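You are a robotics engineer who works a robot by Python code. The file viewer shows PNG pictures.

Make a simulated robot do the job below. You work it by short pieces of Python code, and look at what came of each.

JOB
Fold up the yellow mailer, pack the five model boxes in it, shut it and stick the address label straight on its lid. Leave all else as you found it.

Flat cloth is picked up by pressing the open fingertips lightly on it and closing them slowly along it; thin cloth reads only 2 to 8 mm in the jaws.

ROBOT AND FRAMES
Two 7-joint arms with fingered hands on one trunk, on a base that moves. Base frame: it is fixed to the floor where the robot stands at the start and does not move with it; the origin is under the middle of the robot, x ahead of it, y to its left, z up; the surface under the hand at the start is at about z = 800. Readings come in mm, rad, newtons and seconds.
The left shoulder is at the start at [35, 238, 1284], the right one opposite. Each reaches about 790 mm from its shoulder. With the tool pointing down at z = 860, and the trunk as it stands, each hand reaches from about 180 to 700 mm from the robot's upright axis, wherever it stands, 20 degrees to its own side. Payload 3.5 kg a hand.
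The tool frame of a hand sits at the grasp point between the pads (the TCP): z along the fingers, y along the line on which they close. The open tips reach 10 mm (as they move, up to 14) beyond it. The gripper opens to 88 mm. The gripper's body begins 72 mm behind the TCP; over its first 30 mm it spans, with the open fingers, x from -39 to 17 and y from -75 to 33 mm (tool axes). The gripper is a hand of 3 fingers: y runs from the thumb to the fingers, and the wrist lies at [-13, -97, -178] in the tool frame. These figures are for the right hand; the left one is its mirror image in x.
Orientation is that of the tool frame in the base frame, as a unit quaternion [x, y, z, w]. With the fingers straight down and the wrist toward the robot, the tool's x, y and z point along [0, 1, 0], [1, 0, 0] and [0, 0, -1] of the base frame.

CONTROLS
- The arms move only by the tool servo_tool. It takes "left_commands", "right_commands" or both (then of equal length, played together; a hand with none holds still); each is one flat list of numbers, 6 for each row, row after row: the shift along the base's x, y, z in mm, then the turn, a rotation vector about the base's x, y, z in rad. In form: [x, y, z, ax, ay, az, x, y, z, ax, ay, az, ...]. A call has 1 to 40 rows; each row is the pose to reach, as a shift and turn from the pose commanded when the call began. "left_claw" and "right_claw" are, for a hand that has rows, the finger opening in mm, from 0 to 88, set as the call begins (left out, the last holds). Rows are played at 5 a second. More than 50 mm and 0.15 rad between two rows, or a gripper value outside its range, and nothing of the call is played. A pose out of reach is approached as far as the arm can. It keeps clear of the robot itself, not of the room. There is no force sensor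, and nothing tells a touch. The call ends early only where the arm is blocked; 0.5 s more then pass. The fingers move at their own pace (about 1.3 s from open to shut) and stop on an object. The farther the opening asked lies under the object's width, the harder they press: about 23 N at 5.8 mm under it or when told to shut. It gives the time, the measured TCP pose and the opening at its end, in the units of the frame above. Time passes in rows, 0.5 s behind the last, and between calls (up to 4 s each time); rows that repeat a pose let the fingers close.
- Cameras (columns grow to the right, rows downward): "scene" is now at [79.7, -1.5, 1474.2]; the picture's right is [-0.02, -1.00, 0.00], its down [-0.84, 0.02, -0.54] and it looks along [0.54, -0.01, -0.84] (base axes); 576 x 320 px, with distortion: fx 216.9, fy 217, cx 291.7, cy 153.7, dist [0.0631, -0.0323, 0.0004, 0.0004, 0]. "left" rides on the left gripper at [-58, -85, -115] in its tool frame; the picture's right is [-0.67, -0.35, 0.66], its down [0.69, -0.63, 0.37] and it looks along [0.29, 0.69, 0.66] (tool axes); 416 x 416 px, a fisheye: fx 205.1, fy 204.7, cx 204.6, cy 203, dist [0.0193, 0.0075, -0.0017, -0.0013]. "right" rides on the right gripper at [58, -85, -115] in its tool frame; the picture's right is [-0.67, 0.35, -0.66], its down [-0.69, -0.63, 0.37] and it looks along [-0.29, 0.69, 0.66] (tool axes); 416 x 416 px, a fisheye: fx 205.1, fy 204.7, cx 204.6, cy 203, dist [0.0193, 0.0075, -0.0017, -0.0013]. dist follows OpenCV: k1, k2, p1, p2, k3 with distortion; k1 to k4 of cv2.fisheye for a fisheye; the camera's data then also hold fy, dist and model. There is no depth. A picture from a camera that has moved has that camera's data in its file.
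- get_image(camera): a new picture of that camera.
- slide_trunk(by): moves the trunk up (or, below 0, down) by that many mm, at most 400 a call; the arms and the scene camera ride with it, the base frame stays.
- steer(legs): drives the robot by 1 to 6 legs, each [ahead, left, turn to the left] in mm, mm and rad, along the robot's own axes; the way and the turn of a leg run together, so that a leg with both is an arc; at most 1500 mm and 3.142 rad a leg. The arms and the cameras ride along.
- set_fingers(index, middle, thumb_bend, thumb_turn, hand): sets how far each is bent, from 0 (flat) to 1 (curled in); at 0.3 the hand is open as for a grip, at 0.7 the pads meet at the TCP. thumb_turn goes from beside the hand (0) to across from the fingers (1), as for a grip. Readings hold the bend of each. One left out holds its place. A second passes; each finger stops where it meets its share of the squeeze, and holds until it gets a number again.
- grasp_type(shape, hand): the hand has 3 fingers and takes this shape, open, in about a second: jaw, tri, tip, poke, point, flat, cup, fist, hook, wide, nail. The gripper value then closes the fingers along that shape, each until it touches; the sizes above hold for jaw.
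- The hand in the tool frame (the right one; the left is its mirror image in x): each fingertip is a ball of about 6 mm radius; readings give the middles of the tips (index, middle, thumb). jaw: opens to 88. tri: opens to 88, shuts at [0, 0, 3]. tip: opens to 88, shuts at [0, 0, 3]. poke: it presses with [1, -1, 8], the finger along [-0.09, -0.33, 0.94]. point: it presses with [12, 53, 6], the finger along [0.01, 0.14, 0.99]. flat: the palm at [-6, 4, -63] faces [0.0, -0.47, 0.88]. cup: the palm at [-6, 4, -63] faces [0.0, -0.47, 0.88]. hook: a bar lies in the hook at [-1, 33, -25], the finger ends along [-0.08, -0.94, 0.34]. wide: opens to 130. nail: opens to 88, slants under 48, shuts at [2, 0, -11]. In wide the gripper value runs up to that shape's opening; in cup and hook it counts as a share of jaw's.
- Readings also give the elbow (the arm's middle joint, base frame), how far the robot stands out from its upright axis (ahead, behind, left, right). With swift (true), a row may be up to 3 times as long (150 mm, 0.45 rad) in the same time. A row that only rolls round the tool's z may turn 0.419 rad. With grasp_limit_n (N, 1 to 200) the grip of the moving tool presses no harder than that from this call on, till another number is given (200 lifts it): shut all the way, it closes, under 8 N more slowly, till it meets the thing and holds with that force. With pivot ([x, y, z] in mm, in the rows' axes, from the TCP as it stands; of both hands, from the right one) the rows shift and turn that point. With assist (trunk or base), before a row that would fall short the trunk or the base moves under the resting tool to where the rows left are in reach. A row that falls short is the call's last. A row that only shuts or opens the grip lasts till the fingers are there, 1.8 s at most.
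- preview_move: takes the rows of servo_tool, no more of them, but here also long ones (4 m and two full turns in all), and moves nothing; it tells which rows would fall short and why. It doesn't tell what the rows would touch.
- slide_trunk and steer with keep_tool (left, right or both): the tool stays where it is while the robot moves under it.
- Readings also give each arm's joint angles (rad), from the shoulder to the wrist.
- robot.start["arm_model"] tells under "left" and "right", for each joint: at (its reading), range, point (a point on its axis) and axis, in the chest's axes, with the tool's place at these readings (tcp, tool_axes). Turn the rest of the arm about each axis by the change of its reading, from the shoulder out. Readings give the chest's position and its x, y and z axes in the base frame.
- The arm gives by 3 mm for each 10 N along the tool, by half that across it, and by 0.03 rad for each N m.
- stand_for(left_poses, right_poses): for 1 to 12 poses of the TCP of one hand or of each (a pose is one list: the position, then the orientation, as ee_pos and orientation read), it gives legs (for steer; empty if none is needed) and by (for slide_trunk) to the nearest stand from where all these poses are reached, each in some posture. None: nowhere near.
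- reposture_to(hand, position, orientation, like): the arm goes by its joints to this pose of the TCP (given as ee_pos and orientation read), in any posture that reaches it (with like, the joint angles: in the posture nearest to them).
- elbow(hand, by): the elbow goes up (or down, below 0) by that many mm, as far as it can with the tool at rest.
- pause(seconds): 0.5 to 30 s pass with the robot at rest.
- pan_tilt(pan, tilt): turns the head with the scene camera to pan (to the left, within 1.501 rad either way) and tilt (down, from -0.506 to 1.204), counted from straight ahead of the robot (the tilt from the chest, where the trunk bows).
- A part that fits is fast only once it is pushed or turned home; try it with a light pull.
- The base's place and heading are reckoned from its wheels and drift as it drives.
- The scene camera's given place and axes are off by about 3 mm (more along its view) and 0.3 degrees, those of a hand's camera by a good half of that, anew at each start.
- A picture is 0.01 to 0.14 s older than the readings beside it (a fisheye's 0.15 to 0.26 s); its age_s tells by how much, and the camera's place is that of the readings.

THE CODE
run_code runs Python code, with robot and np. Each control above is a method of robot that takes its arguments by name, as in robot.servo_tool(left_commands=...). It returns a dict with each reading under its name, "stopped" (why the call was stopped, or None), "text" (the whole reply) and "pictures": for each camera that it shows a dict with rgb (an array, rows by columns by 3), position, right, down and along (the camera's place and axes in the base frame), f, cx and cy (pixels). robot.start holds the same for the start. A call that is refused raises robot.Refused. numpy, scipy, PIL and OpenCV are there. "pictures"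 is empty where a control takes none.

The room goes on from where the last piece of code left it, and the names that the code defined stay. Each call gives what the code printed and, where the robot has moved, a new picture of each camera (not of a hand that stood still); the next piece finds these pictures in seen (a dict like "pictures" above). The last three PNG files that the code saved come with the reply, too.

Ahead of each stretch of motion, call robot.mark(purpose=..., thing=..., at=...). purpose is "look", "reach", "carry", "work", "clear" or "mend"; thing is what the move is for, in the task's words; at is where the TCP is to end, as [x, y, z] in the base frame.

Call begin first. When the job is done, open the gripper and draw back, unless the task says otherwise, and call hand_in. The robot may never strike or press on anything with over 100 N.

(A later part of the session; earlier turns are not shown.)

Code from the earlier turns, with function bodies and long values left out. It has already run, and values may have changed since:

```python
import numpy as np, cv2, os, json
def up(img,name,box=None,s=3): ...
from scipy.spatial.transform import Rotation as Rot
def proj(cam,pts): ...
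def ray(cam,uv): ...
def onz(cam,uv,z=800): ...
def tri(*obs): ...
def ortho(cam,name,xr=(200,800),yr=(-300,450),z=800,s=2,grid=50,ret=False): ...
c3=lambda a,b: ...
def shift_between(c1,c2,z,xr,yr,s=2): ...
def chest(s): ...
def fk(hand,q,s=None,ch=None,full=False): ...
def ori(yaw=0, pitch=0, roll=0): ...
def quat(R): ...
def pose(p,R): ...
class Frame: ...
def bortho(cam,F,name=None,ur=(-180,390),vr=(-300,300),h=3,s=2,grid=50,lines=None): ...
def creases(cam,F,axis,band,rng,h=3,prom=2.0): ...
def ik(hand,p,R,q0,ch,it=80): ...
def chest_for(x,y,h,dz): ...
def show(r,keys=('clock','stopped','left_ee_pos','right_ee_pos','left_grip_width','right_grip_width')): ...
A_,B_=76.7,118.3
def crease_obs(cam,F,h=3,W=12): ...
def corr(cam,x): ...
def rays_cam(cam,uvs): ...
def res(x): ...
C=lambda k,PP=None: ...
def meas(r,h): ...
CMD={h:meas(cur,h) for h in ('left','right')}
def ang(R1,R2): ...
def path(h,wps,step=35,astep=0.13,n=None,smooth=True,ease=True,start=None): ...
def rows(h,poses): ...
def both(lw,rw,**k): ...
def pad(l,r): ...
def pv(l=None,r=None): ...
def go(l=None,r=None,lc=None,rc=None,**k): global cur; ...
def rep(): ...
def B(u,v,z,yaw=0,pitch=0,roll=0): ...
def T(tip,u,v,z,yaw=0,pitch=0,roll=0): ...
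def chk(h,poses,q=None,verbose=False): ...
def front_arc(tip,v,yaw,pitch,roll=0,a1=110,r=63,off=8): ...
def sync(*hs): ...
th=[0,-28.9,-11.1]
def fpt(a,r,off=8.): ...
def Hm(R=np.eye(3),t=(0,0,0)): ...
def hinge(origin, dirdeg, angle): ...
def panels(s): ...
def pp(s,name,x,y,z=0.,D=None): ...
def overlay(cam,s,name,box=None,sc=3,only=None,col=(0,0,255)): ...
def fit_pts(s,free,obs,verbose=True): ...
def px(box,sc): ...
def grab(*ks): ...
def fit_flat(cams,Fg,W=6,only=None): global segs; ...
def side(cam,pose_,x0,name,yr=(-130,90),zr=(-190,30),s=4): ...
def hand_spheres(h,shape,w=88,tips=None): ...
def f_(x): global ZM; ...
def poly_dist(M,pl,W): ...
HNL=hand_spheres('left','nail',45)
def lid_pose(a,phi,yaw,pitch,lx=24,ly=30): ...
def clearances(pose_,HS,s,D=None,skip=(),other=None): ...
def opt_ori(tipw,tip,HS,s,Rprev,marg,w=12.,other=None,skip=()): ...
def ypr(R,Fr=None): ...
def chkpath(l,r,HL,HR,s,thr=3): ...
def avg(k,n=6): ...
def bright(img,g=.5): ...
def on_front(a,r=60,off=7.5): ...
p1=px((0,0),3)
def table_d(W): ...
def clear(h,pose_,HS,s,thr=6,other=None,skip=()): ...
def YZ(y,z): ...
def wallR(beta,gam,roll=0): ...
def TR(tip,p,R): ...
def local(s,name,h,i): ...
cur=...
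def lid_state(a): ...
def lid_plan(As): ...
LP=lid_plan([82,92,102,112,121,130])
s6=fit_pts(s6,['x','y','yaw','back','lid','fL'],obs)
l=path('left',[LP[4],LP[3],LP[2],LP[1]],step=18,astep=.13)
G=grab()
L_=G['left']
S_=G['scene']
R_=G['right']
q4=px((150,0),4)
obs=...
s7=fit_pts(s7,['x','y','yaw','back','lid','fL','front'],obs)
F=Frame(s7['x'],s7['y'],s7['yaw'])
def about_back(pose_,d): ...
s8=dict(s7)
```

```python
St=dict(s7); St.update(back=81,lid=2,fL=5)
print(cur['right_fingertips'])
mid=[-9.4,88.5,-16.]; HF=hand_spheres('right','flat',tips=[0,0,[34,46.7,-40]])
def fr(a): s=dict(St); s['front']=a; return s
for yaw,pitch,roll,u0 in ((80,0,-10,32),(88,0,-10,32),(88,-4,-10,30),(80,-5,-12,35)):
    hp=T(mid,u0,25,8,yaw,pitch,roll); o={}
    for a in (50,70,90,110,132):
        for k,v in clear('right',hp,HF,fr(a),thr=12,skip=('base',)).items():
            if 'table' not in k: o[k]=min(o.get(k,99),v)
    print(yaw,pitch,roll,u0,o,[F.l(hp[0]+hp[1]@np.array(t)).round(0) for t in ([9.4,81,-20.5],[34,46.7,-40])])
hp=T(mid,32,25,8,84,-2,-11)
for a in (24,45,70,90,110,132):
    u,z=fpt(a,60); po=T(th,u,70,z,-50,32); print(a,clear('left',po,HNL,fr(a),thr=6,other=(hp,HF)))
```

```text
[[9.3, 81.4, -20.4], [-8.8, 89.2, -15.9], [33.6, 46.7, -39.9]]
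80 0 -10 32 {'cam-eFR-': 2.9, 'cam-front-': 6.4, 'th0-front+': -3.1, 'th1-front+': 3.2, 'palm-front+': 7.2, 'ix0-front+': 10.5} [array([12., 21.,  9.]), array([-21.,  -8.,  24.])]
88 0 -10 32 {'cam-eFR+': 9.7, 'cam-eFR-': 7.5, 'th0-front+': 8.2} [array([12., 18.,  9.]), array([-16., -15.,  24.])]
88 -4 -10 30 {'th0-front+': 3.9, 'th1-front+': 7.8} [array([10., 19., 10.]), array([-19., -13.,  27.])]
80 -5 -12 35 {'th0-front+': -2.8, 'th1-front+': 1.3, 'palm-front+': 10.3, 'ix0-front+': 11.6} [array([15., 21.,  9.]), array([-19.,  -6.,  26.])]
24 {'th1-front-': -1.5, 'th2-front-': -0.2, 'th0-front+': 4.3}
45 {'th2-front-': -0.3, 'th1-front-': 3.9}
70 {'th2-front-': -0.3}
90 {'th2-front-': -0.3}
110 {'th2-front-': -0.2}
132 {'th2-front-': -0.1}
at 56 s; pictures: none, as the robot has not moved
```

```python
sync('left'); c0=CMD['left']
l=[about_back(c0,d) for d in (-4,-10,-16,-20.5,-23,-21)]
hp=T(mid,32,25,0,90,-2,-10)
e0=l[-1]; vv=F.R@np.array([0,1,0.])
lw=[(e0[0]+vv*38+F.R@np.array([-3,0,3]),e0[1]),T(th,10,190,110,-75,38),T(th,-120,150,85,-58,33),T(th,-165,100,30,-50,32),T(th,-137,72,15,-50,32)]
rw=[T(mid,27,27,28,22,5,-12),T(mid,32,25,28,80,-1,-10),T(mid,32,25,16,90,-2,-10),hp]
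l2=path('left',lw,start=e0); r2=path('right',rw); n=max(len(l2),len(r2)); l2=path('left',lw,start=e0,n=n); r2=path('right',rw,n=n); print(n)
chkpath(l2,r2,HNL,HF,St,thr=1)
t=pv(l+l2,[CMD['right']]*len(l)+r2)
if 'short' not in t:
    robot.mark(purpose='work',thing='yellow mailer (back wall)',at=l[-1][0].tolist())
    go(l,None)
    G=grab(); overlay(G['right'],St,'b.png',sc=3); overlay(G['scene'],St,'c.png',box=(150,0,430,220),sc=4)
```

```text
17
  row 1 L {'mi1-fL+': -3.5, 'mi2-fL+': -2.6} R {'ix2-base+': -0.9}
  row 2 L {'mi1-fL+': 0.7} R {}
  row 16 L {} R {'ix2-base+': 0.2}
  row 17 L {} R {'ix2-table': -9.7, 'ix2-base+': -6.0, 'mi2-base+': -6.0, 'mi2-table': -5.8, 'ix1-base+': -0.4}
preview: every row is in reach
left fingertips at the last pose, as now bent (base frame): [[358.0, 153.0, 844.0], [331.0, 186.0, 852.0], [320.0, 184.0, 814.0]]
right fingertips at the last pose, as now bent (base frame): [[476.0, 161.0, 802.0], [494.0, 172.0, 800.0], [456.0, 123.0, 817.0]]
left t 57.6 tcp [ 94.4 110.  114.6] err [ 0.1  1.6 -1.3] rot [-0.001  0.003  0.001] w 44.6 tips [[73.2, 102.3, 134.9], [86.1, 143.3, 135.6], [106.1, 136.2, 102.8]] elbow [211.3, 466.6, 909.5]
right t 57.6 tcp [-56.8   9.9 -25.6] err [-0.9  2.3  2.5] rot [ 0.013 -0.029 -0.004] w 80.8 tips [[13.4, 45.8, 4.5], [26.9, 31.0, 6.4], [-29.7, 61.5, 13.2]] elbow [187.6, -156.6, 854.6]
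at 58 s; pictures: scene, left, b.png, c.png
```

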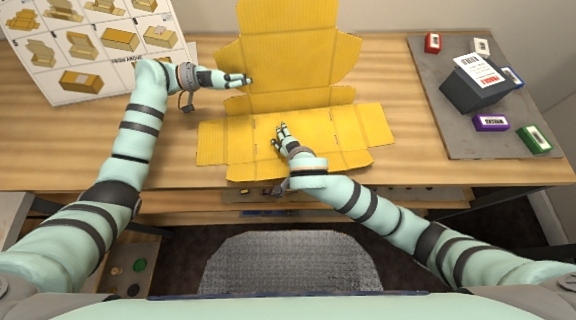

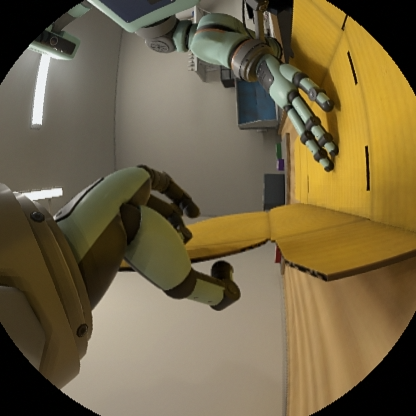

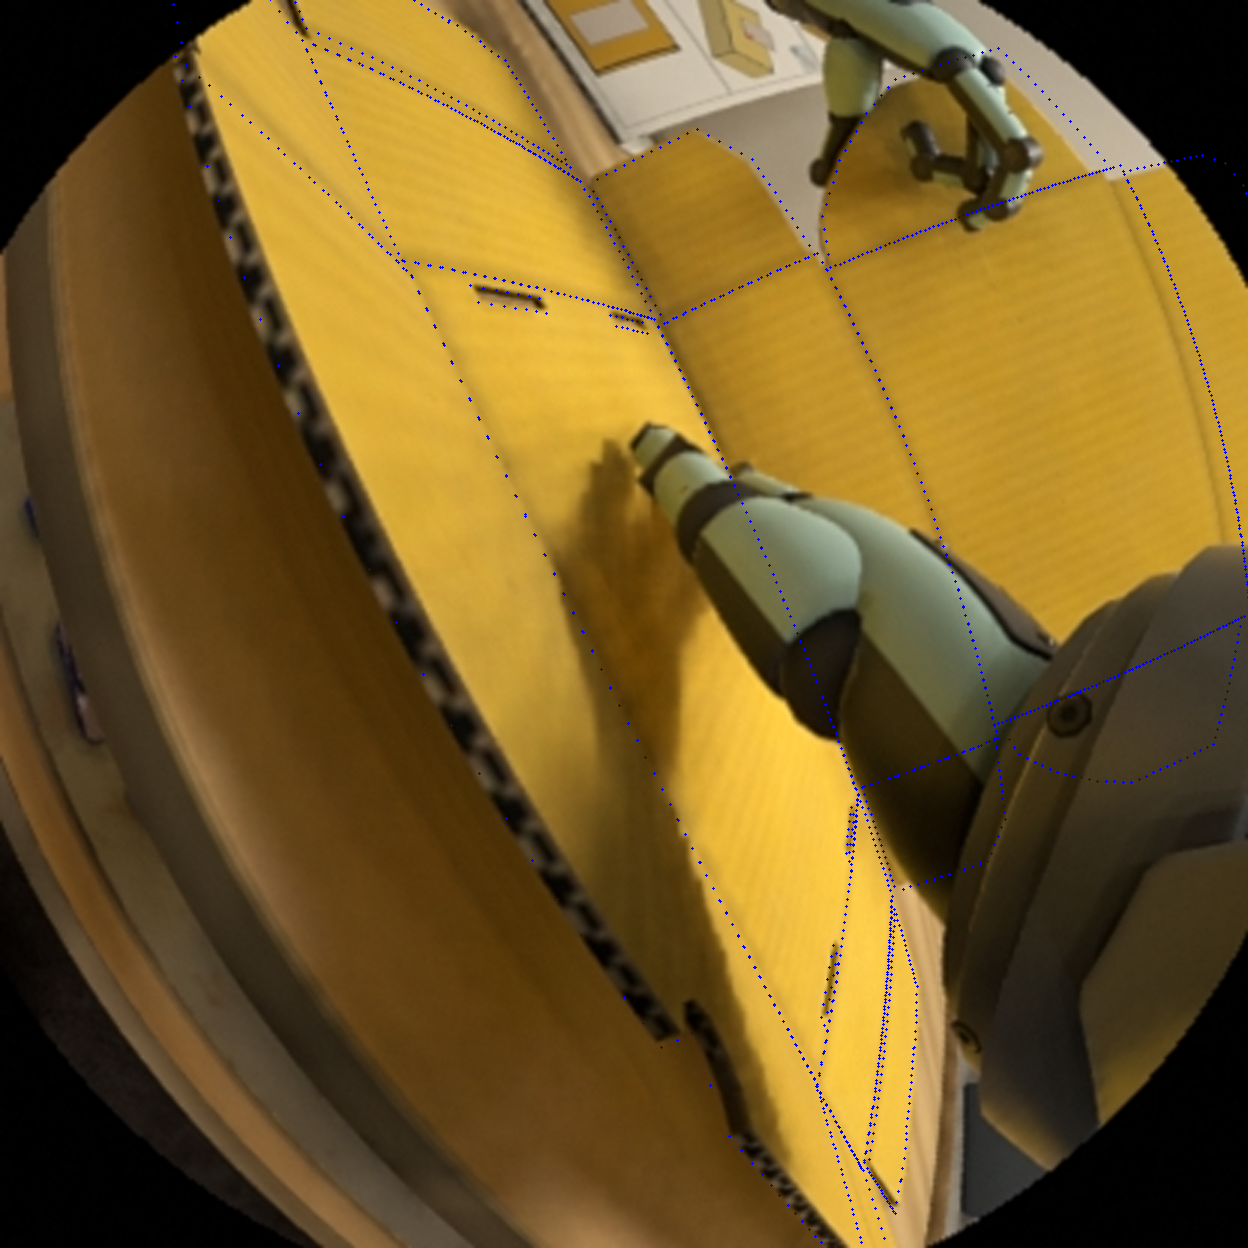

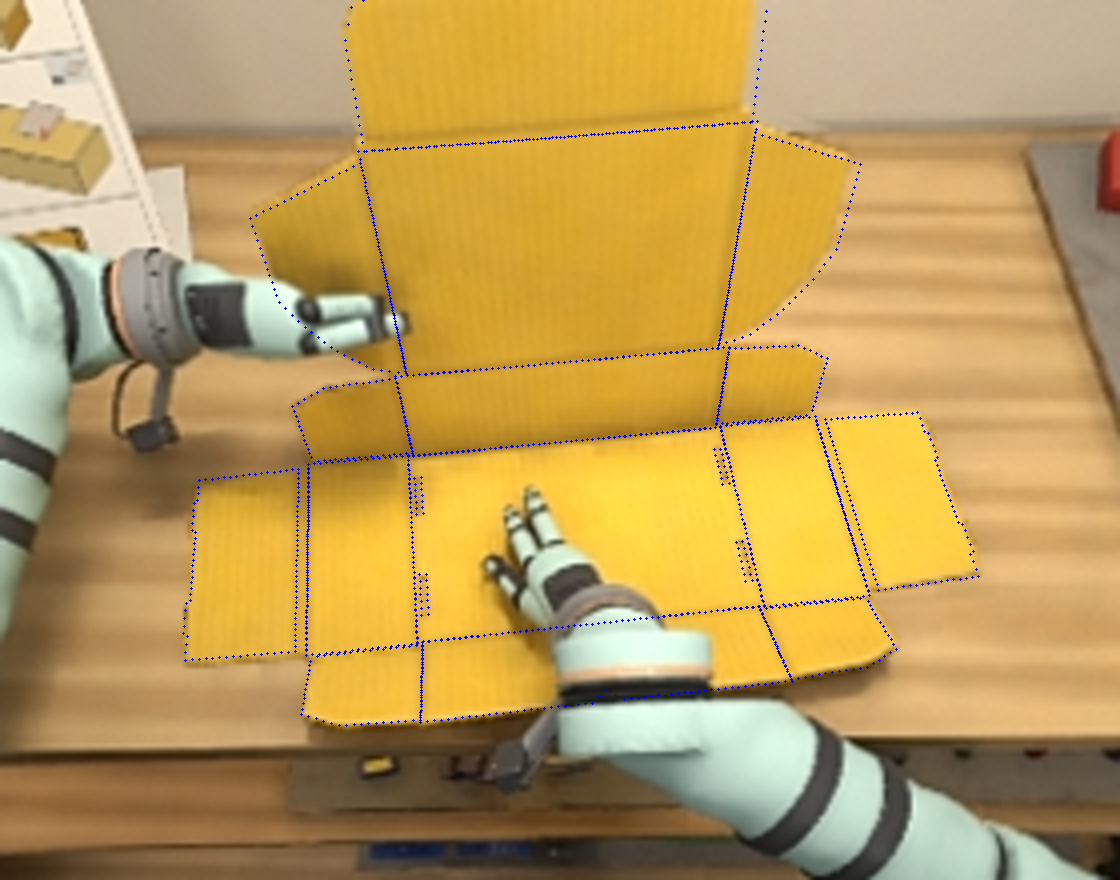

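```python
St.update(x=467.3,y=139.,yaw=11.2,back=80,lid=-1,fL=4); F=Frame(St['x'],St['y'],St['yaw'])
hp=T(mid,32,25,-2,90,-2,-10)
rw=[T(mid,27,27,28,22,5,-12),T(mid,32,25,28,80,-1,-10),T(mid,32,25,16,90,-2,-10),hp]
lw=[(e0[0]+vv*38+F.R@np.array([-3,0,3]),e0[1]),T(th,10,190,110,-75,38),T(th,-120,150,85,-58,33),T(th,-168,105,32,-50,32),T(th,-156,90,17,-50,32)]
l2,r2=both(lw,rw)
robot.mark(purpose='reach',thing='yellow mailer (front wall)',at=l2[-1][0].tolist())
go(l2,r2); print(cur['right_fingertips'])
G=grab(); overlay(G['left'],St,'a.png',sc=3); overlay(G['right'],St,'b.png',sc=3); overlay(G['scene'],St,'c.png',box=(150,0,430,220),sc=4)
```

```text
left t 62.2 tcp [-136.1   65.9   22. ] err [ 0.4 -0.8 -0.9] rot [ 0.001  0.009 -0.001] w 45.4 tips [[-124.4, 51.8, 46.3], [-144.8, 88.9, 53.8], [-155.9, 89.2, 15.5]] elbow [-64.8, 407.2, 863.0]
right t 62.2 tcp [ 26.3 -63.9 -14.5] err [1.3 0.1 1.8] rot [ 0.028  0.    -0.001] w 80.8 tips [[12.7, 16.0, 7.3], [32.2, 26.3, 7.5], [-13.4, -16.7, 18.7]] elbow [313.5, -230.1, 969.3]
[[10.1, 79.7, -24.4], [-9.1, 90.1, -21.3], [33.6, 46.7, -39.9]]
at 62 s; pictures: scene, right, left, a.png, b.png, c.png
```

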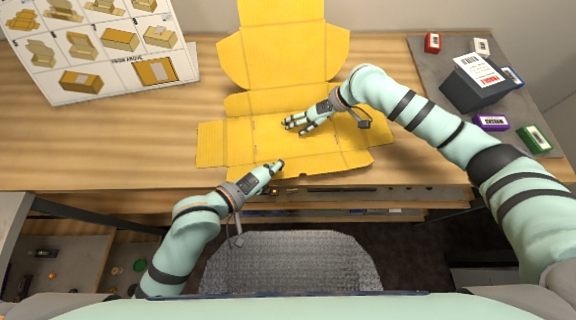

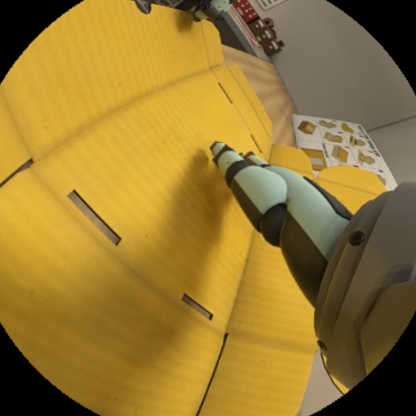

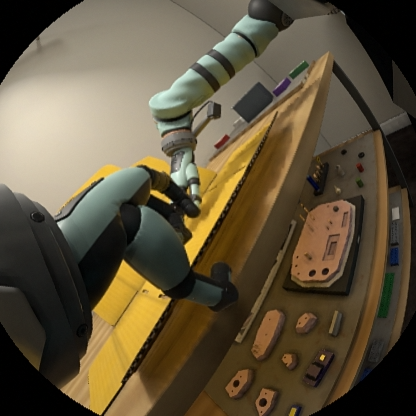

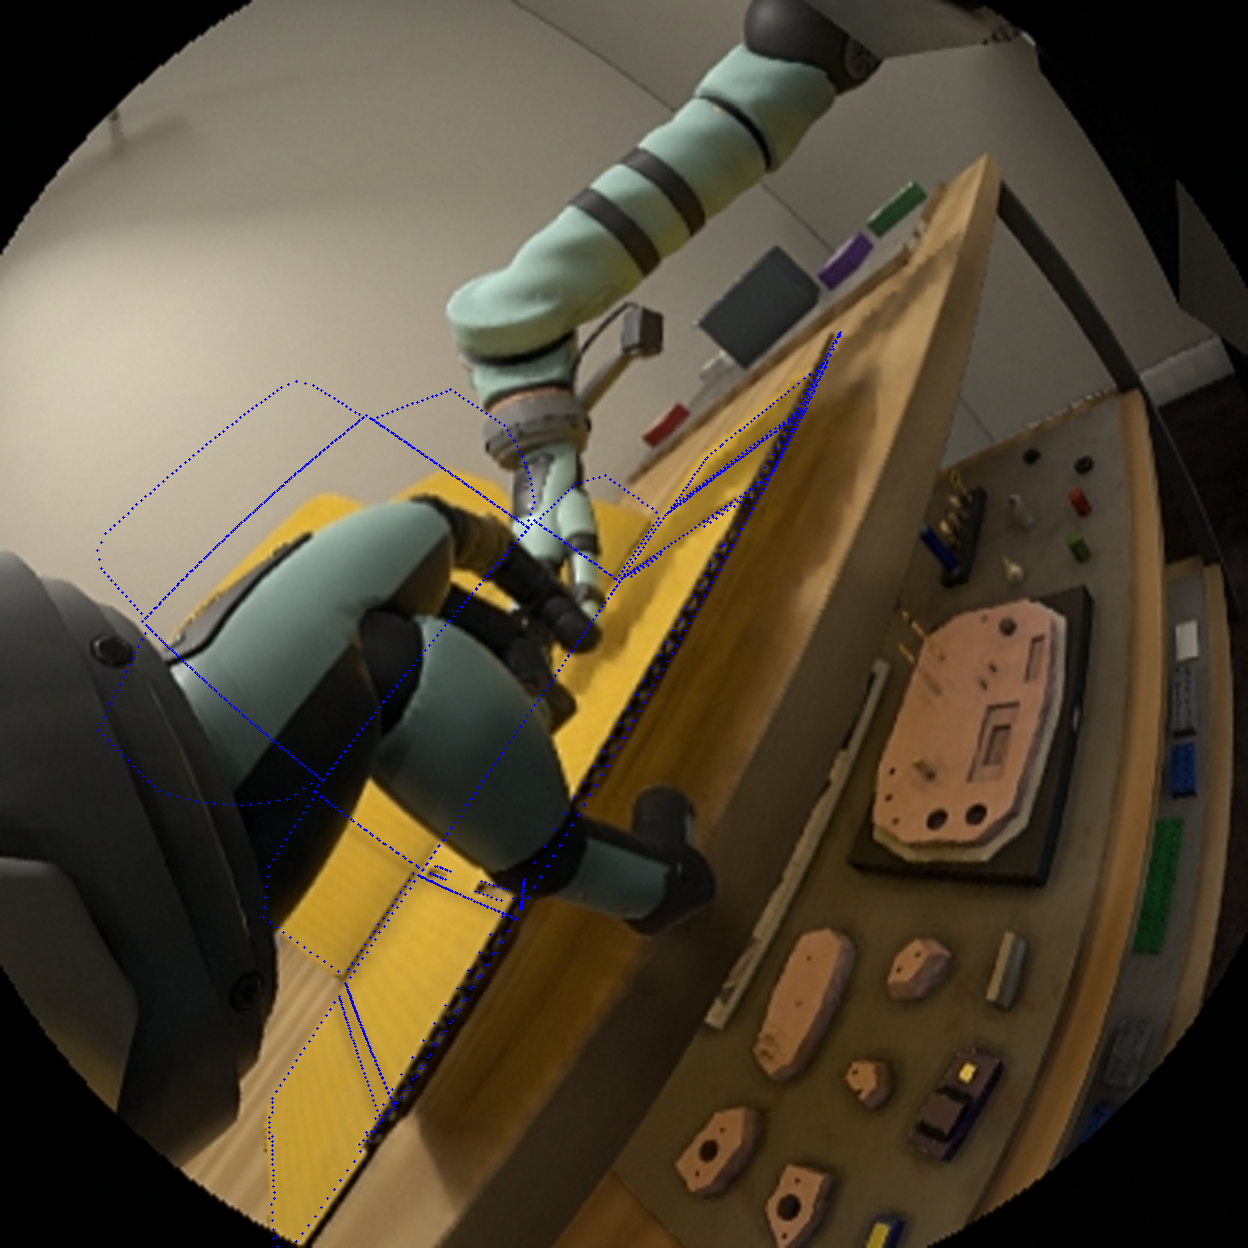

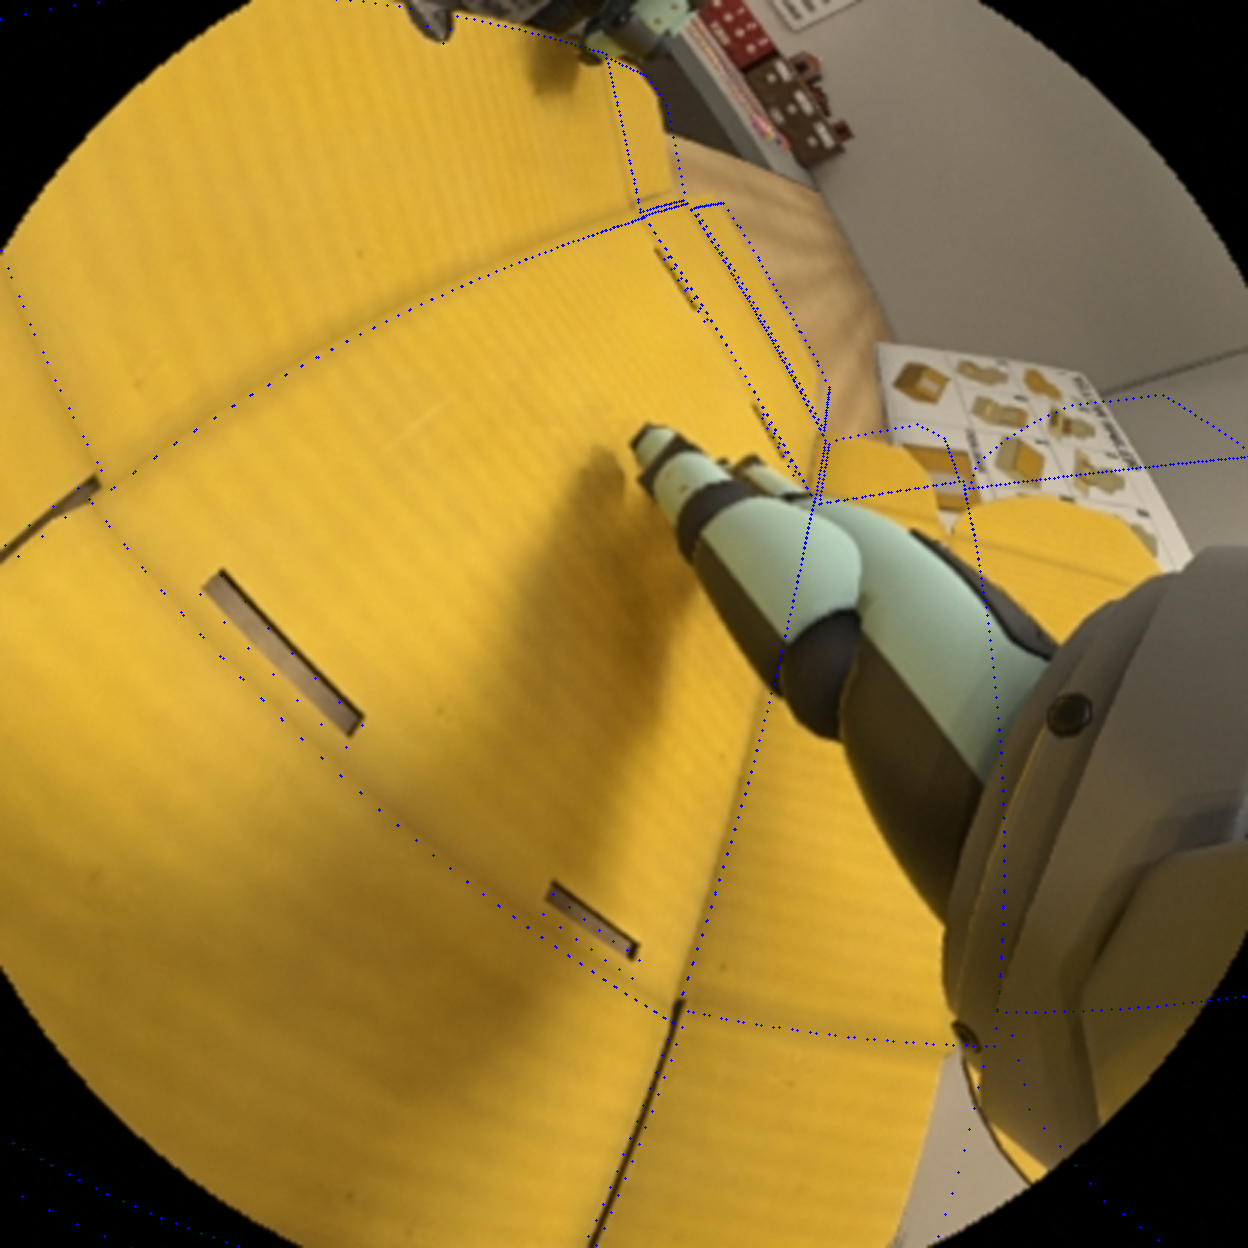

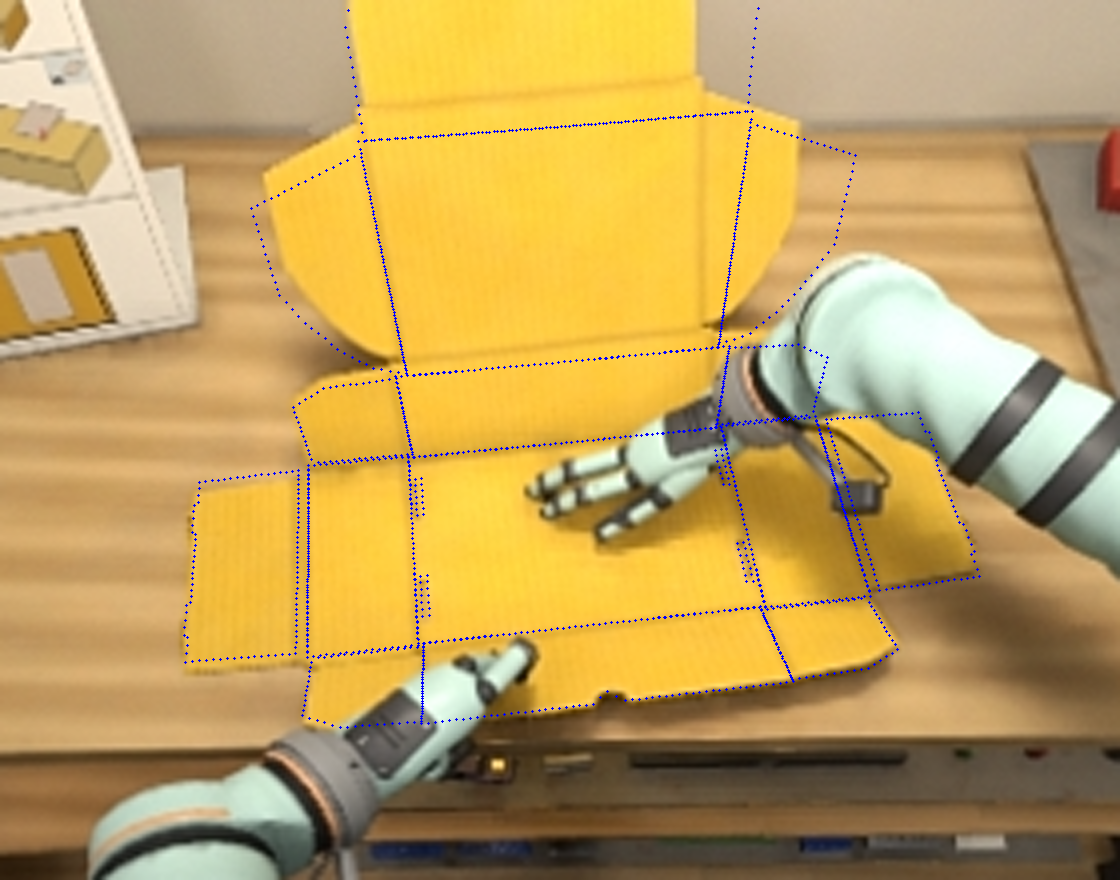

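```python
G=grab(); L_=G['left']; S_=G['scene']; R_=G['right']
obs=[(S_,q4(798,123),'fR',65,121,1.5),(S_,q4(264,175),'fL',65,-121,1.5),(S_,q4(697,76),'lid',150,-107,1.5),(S_,q4(361,107),'lid',150,107,1.5),(S_,q4(703,325),'fR',0,2,1.5),(S_,q4(393,360),'fL',0,-2,1.5),(S_,q4(294,411),'eBL',73,-55,1.5),(S_,q4(185,673),'iL',70.5,71.5,1.5),(S_,q4(198,491),'iL',70.5,-71.5,1.5),(S_,q4(978,575),'iR',70.5,-71.5,1.5),(R_,p1(285,652),'base',-40.7,-112.1,1.5),(R_,p1(593,921),'base',40.7,-112.1,1.5),(R_,p1(677,279),'base',-40.7,112.1,1.5),(S_,q4(595,703),'front',73.3,-10,1.5),(R_,p1(952,533),'fL',0,-2,1.5)]
St['back']=50; St=fit_pts(St,['x','y','yaw','back','lid','fL','fR','front'],obs); F=Frame(St['x'],St['y'],St['yaw']); rep()
overlay(S_,St,'c.png',box=(150,0,430,220),sc=4)
```

```text
{'x': 463.1, 'y': 140.1, 'yaw': 12.5, 'back': 53.4, 'lid': -1.2, 'fL': -3.8, 'fR': 1.3, 'front': 26.9} res px [0.2 0.4 1.1 0.9 0.5 2.  2.7 0.5 1.3 0.7 0.4 2.9 1.5 0.2 1.7]
left t 62.2 tcp [-130.7   66.9   22. ] err [ 0.4 -0.8 -0.9] rot [ 0.002  0.009 -0.001] w 45.4 tips [[-119.3, 52.6, 46.3], [-138.9, 90.1, 53.8], [-150.0, 90.7, 15.5]] elbow [-64.8, 407.2, 863.0]
right t 62.2 tcp [ 28.7 -66.5 -14.5] err [1.3 0.1 1.8] rot [ 0.028 -0.001 -0.001] w 80.8 tips [[16.9, 13.7, 7.3], [36.6, 23.6, 7.5], [-9.9, -18.4, 18.7]] elbow [313.5, -230.1, 969.3]
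at 62 s; pictures: c.png
```

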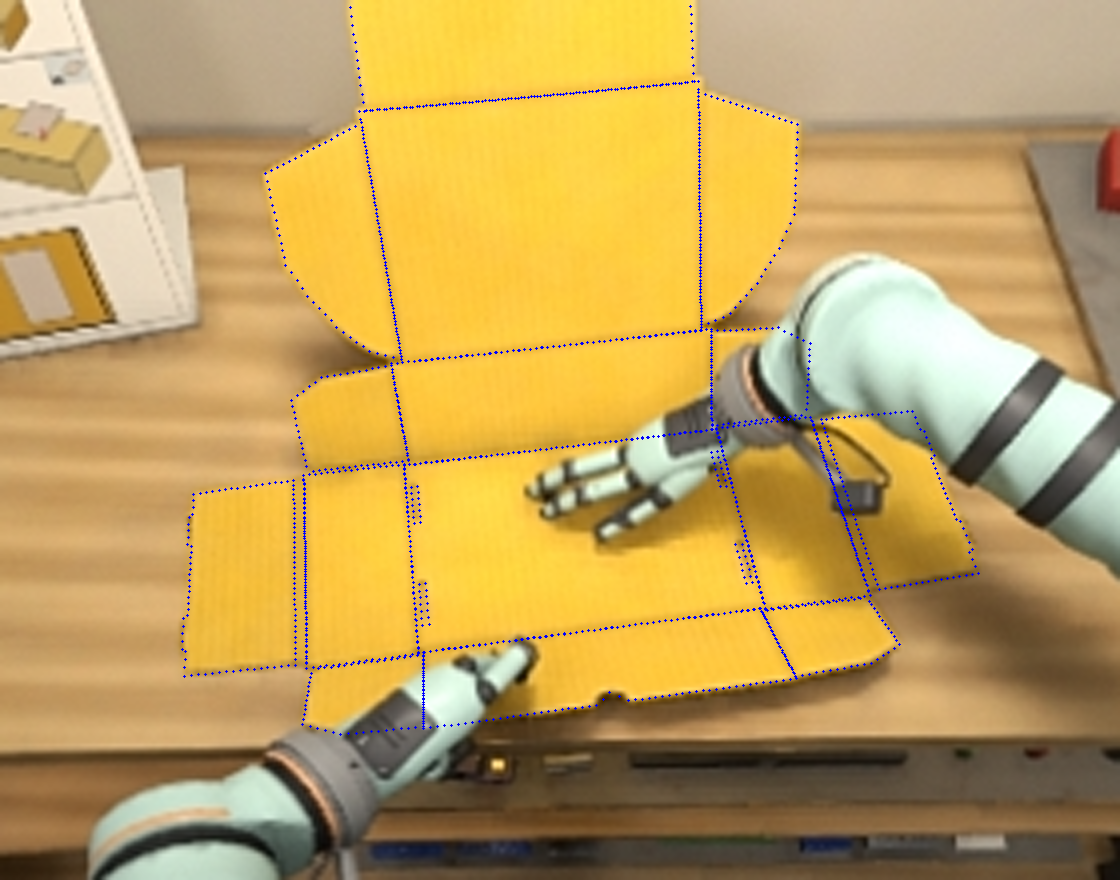

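```python
St['front']=25; holdm=meas(cur,'right'); HF=hand_spheres('right','flat',tips=cur['right_fingertips'])
def fr(a): s=dict(St); s['front']=a; return s
l=[T(th,-143,80,16,-50,32)]
for a,rr in ((26,63),(38,62),(52,61),(66,60),(80,60),(94,60),(107,60),(118,60),(127,60),(133,60)):
    u,z=fpt(a,rr,7.8); l.append(T(th,u,72,z,-50,32)); c_=clear('left',l[-1],HNL,fr(a),thr=1,other=(holdm,HF)); 
    if len(c_)>1: print(a,c_)
print(clear('right',holdm,HF,fr(134),thr=10,skip=('base',)))
lb=[T(th,fpt(a,60)[0],72,fpt(a,60)[1],-50,32) for a in (126,114,102,91,82)]
t=pv(l+lb,None)
if 'short' not in t:
    robot.mark(purpose='work',thing='yellow mailer (front wall)',at=l[-1][0].tolist())
    go(l,[(CMD['right'][0]+[0,0,-2],CMD['right'][1])])
    Ga=grab('scene','right'); overlay(Ga['right'],fr(133),'a.png',sc=2)
    robot.mark(purpose='clear',thing='yellow mailer (front wall)',at=lb[-1][0].tolist())
    go(lb,None)
    G=grab(); overlay(G['right'],fr(92),'b.png',sc=3); overlay(G['scene'],fr(92),'c.png',box=(150,0,430,220),sc=4)
```

```text
26 {'th2-front-': -0.4, 'th1-front-': 0.6}
{'ix2-table': -7.4, 'mi2-table': -3.4, 'ix1-table': 4.5, 'mi1-table': 8.5}
preview: every row is in reach
left fingertips at the last pose, as now bent (base frame): [[396.0, 160.0, 889.0], [368.0, 192.0, 897.0], [357.0, 189.0, 859.0]]
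left t 64.9 tcp [-22.5  49.2  56.4] err [-0.5  0.5 -0.2] rot [0.001 0.005 0.003] w 44.1 tips [[-10.8, 35.2, 80.7], [-31.4, 72.2, 88.2], [-41.8, 72.9, 52.4]] elbow [62.6, 419.8, 848.0]
right t 64.9 tcp [ 27.6 -62.  -13.4] err [0.2 4.5 4.9] rot [ 0.04  -0.002 -0.006] w 80.8 tips [[18.2, 19.3, 6.3], [36.5, 27.9, 6.4], [-10.8, -14.2, 20.3]] elbow [312.8, -228.6, 965.9]
left t 67.2 tcp [-73.6  47.6  64.3] err [-0.2 -1.1 -1.4] rot [0.004 0.003 0.001] w 44.0 tips [[-62.0, 33.6, 88.6], [-82.6, 70.6, 96.1], [-93.3, 71.1, 58.5]] elbow [16.9, 408.7, 838.8]
right t 67.2 tcp [ 28.2 -62.8 -11.1] err [0.8 3.8 7.2] rot [ 0.042 -0.    -0.004] w 0.0 tips [[16.5, 17.4, 7.6], [36.4, 26.7, 6.8], [-10.3, -15.1, 22.8]] elbow [315.4, -232.7, 968.8]
at 67 s; pictures: scene, right, left, a.png, b.png, c.png
```

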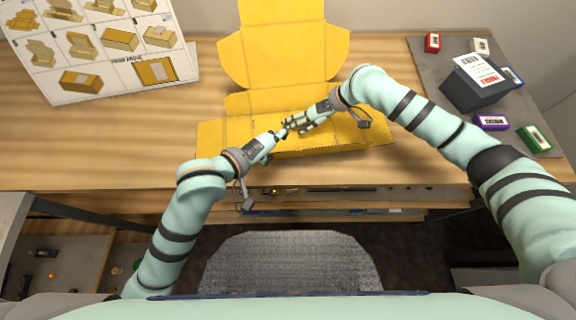

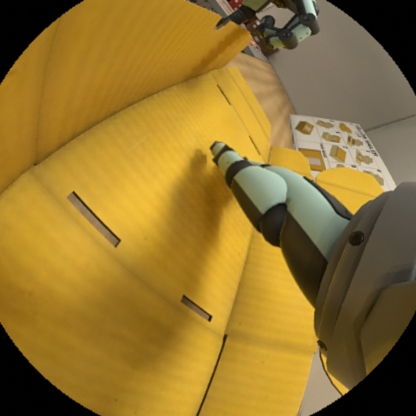

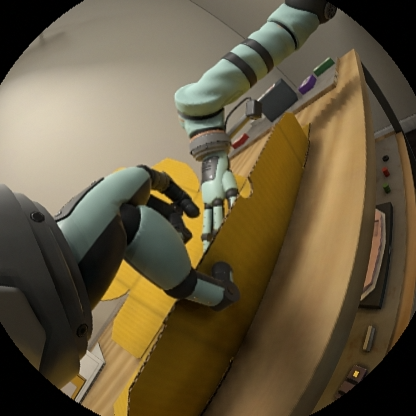

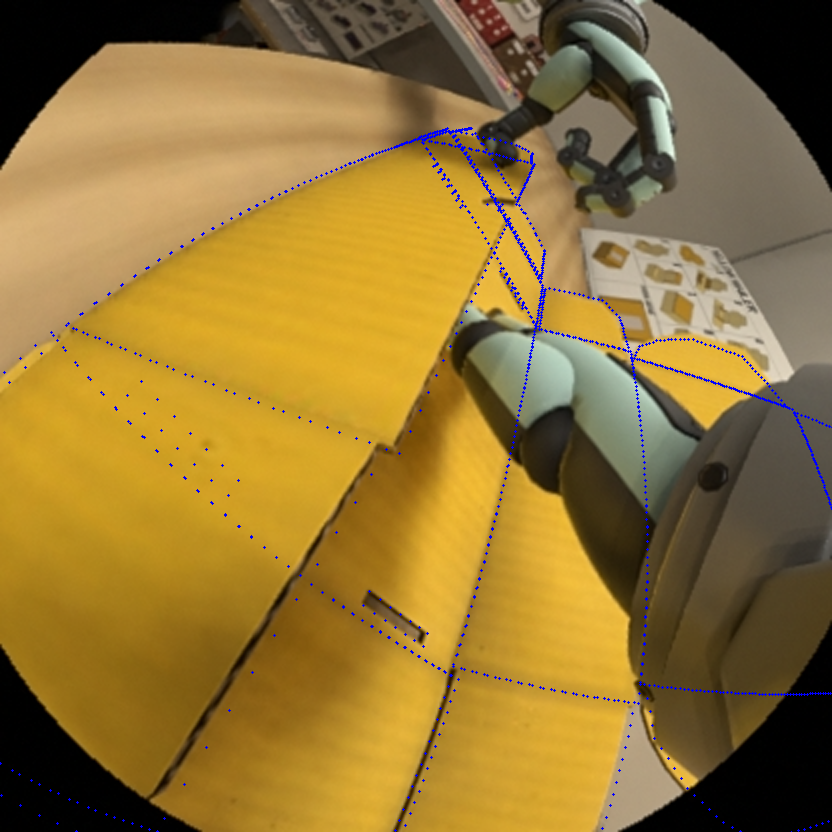

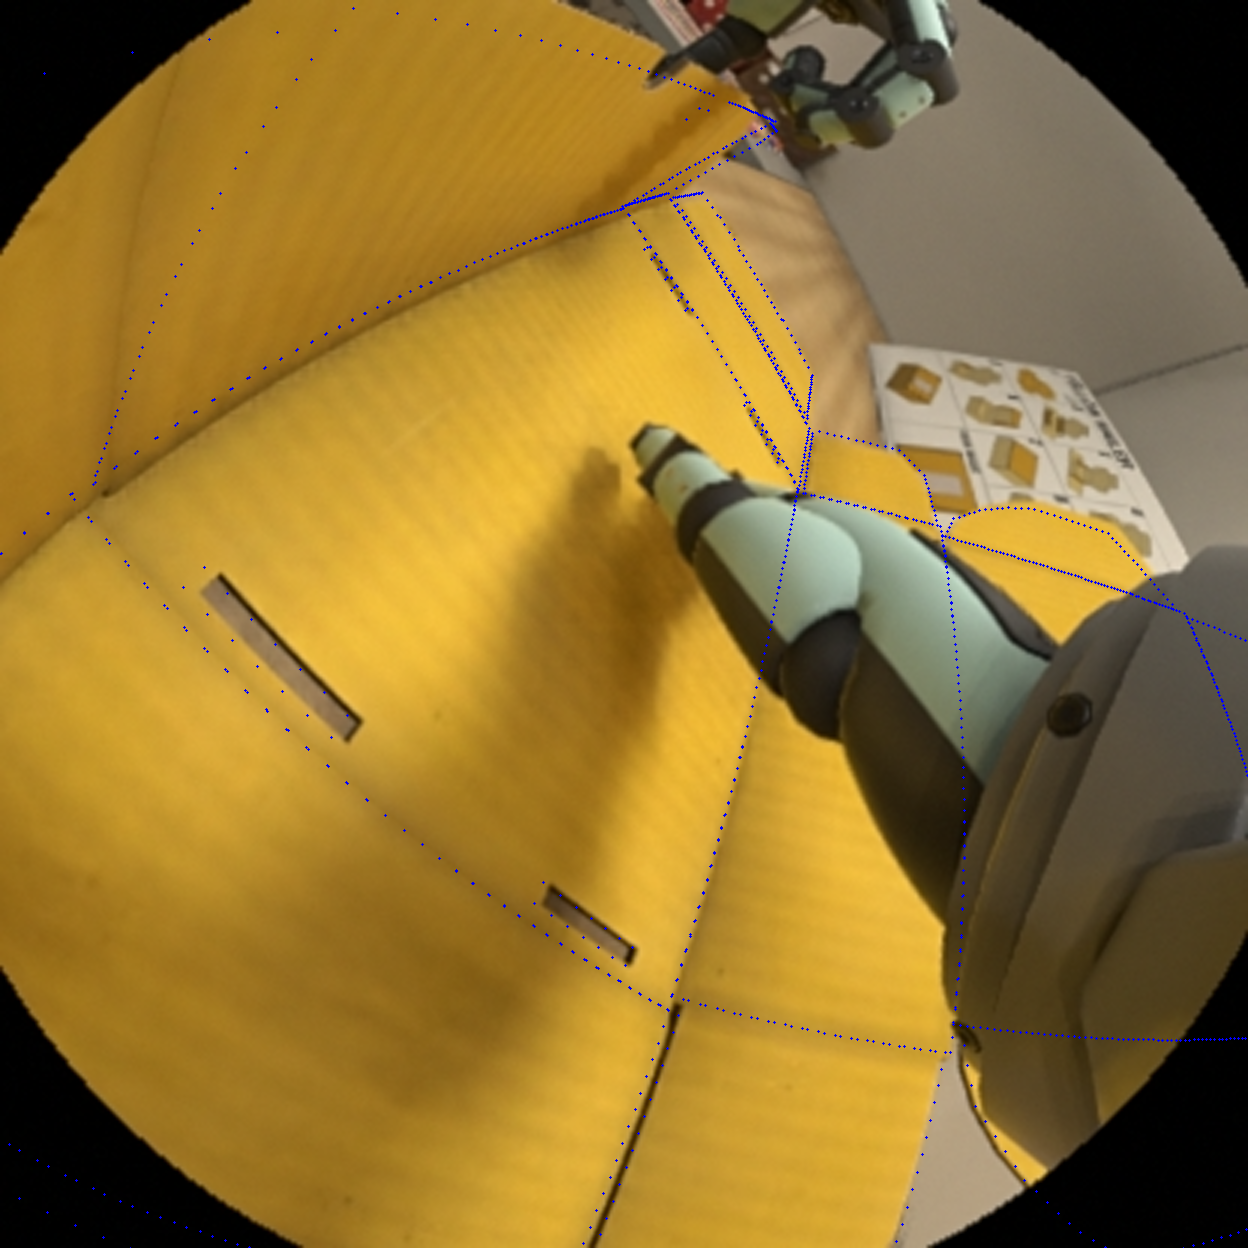

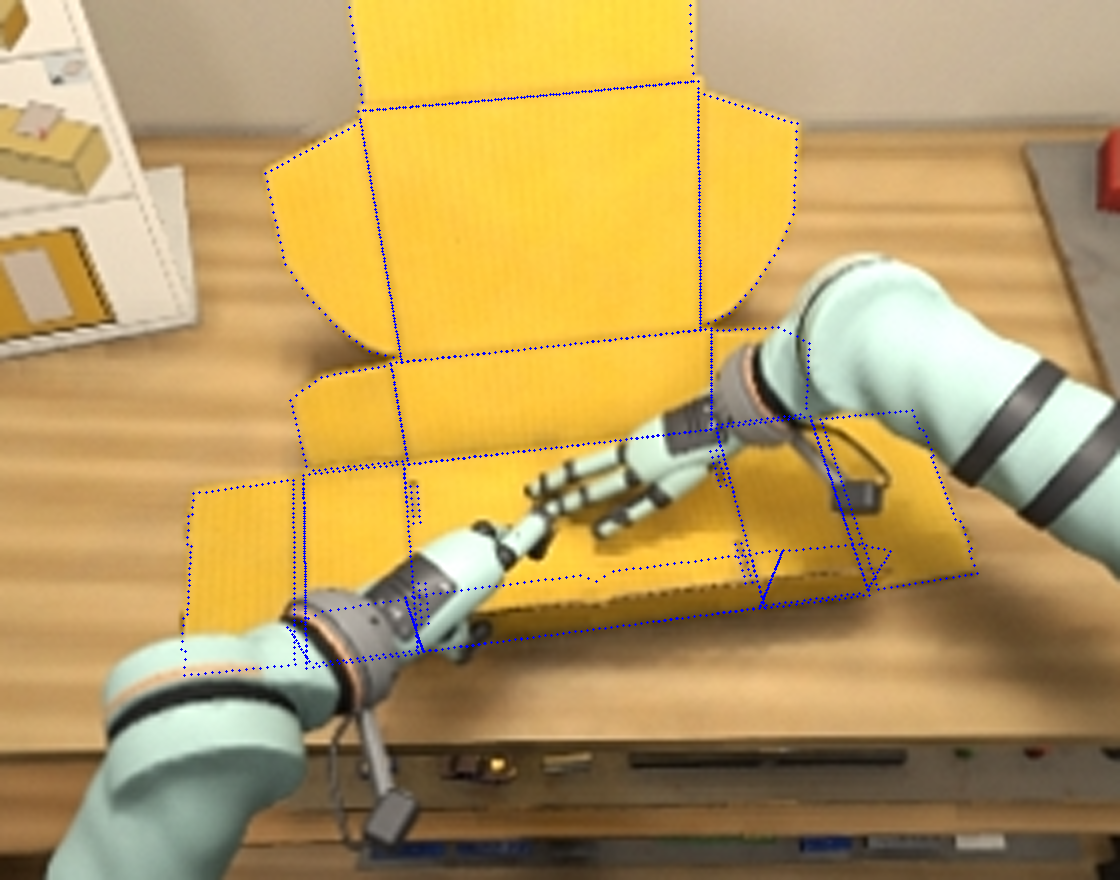

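```python
lb=[T(th,fpt(a,60)[0],72+dv,fpt(a,60)[1],-50,32) for a,dv in ((74,0),(65,3),(56,8))]
robot.mark(purpose='clear',thing='yellow mailer (front wall)',at=lb[-1][0].tolist())
go(lb,None)
p2=px((0,0),2)
sa=fit_pts(fr(133),['front'],[(Ga['right'],p2(376,446),'front',73.3,114.7,-1.5),(Ga['right'],p2(510,201),'front',73.3,10,-1.5)])
G=grab(); overlay(G['left'],fr(66),'a.png',sc=3); overlay(G['right'],fr(66),'b.png',sc=3); overlay(G['scene'],fr(66),'c.png',box=(150,0,430,220),sc=4)
```

```text
left t 68.3 tcp [-97.7  55.2  52.7] err [-0.3 -1.5  0. ] rot [0.002 0.003 0.002] w 44.2 tips [[-86.1, 41.2, 77.1], [-106.6, 78.2, 84.4], [-117.9, 77.6, 46.0]] elbow [-13.8, 414.7, 848.9]
right t 68.3 tcp [ 28.5 -62.9 -13.6] err [1.1 3.6 4.7] rot [ 0.04  -0.002 -0.006] w 80.6 tips [[17.0, 17.6, 6.8], [37.7, 27.0, 5.9], [-10.0, -15.1, 20.1]] elbow [313.9, -231.9, 967.9]
{'front': 132.9} res px [12.3  6.1]
at 68 s; pictures: scene, right, left, a.png, b.png, c.png
```

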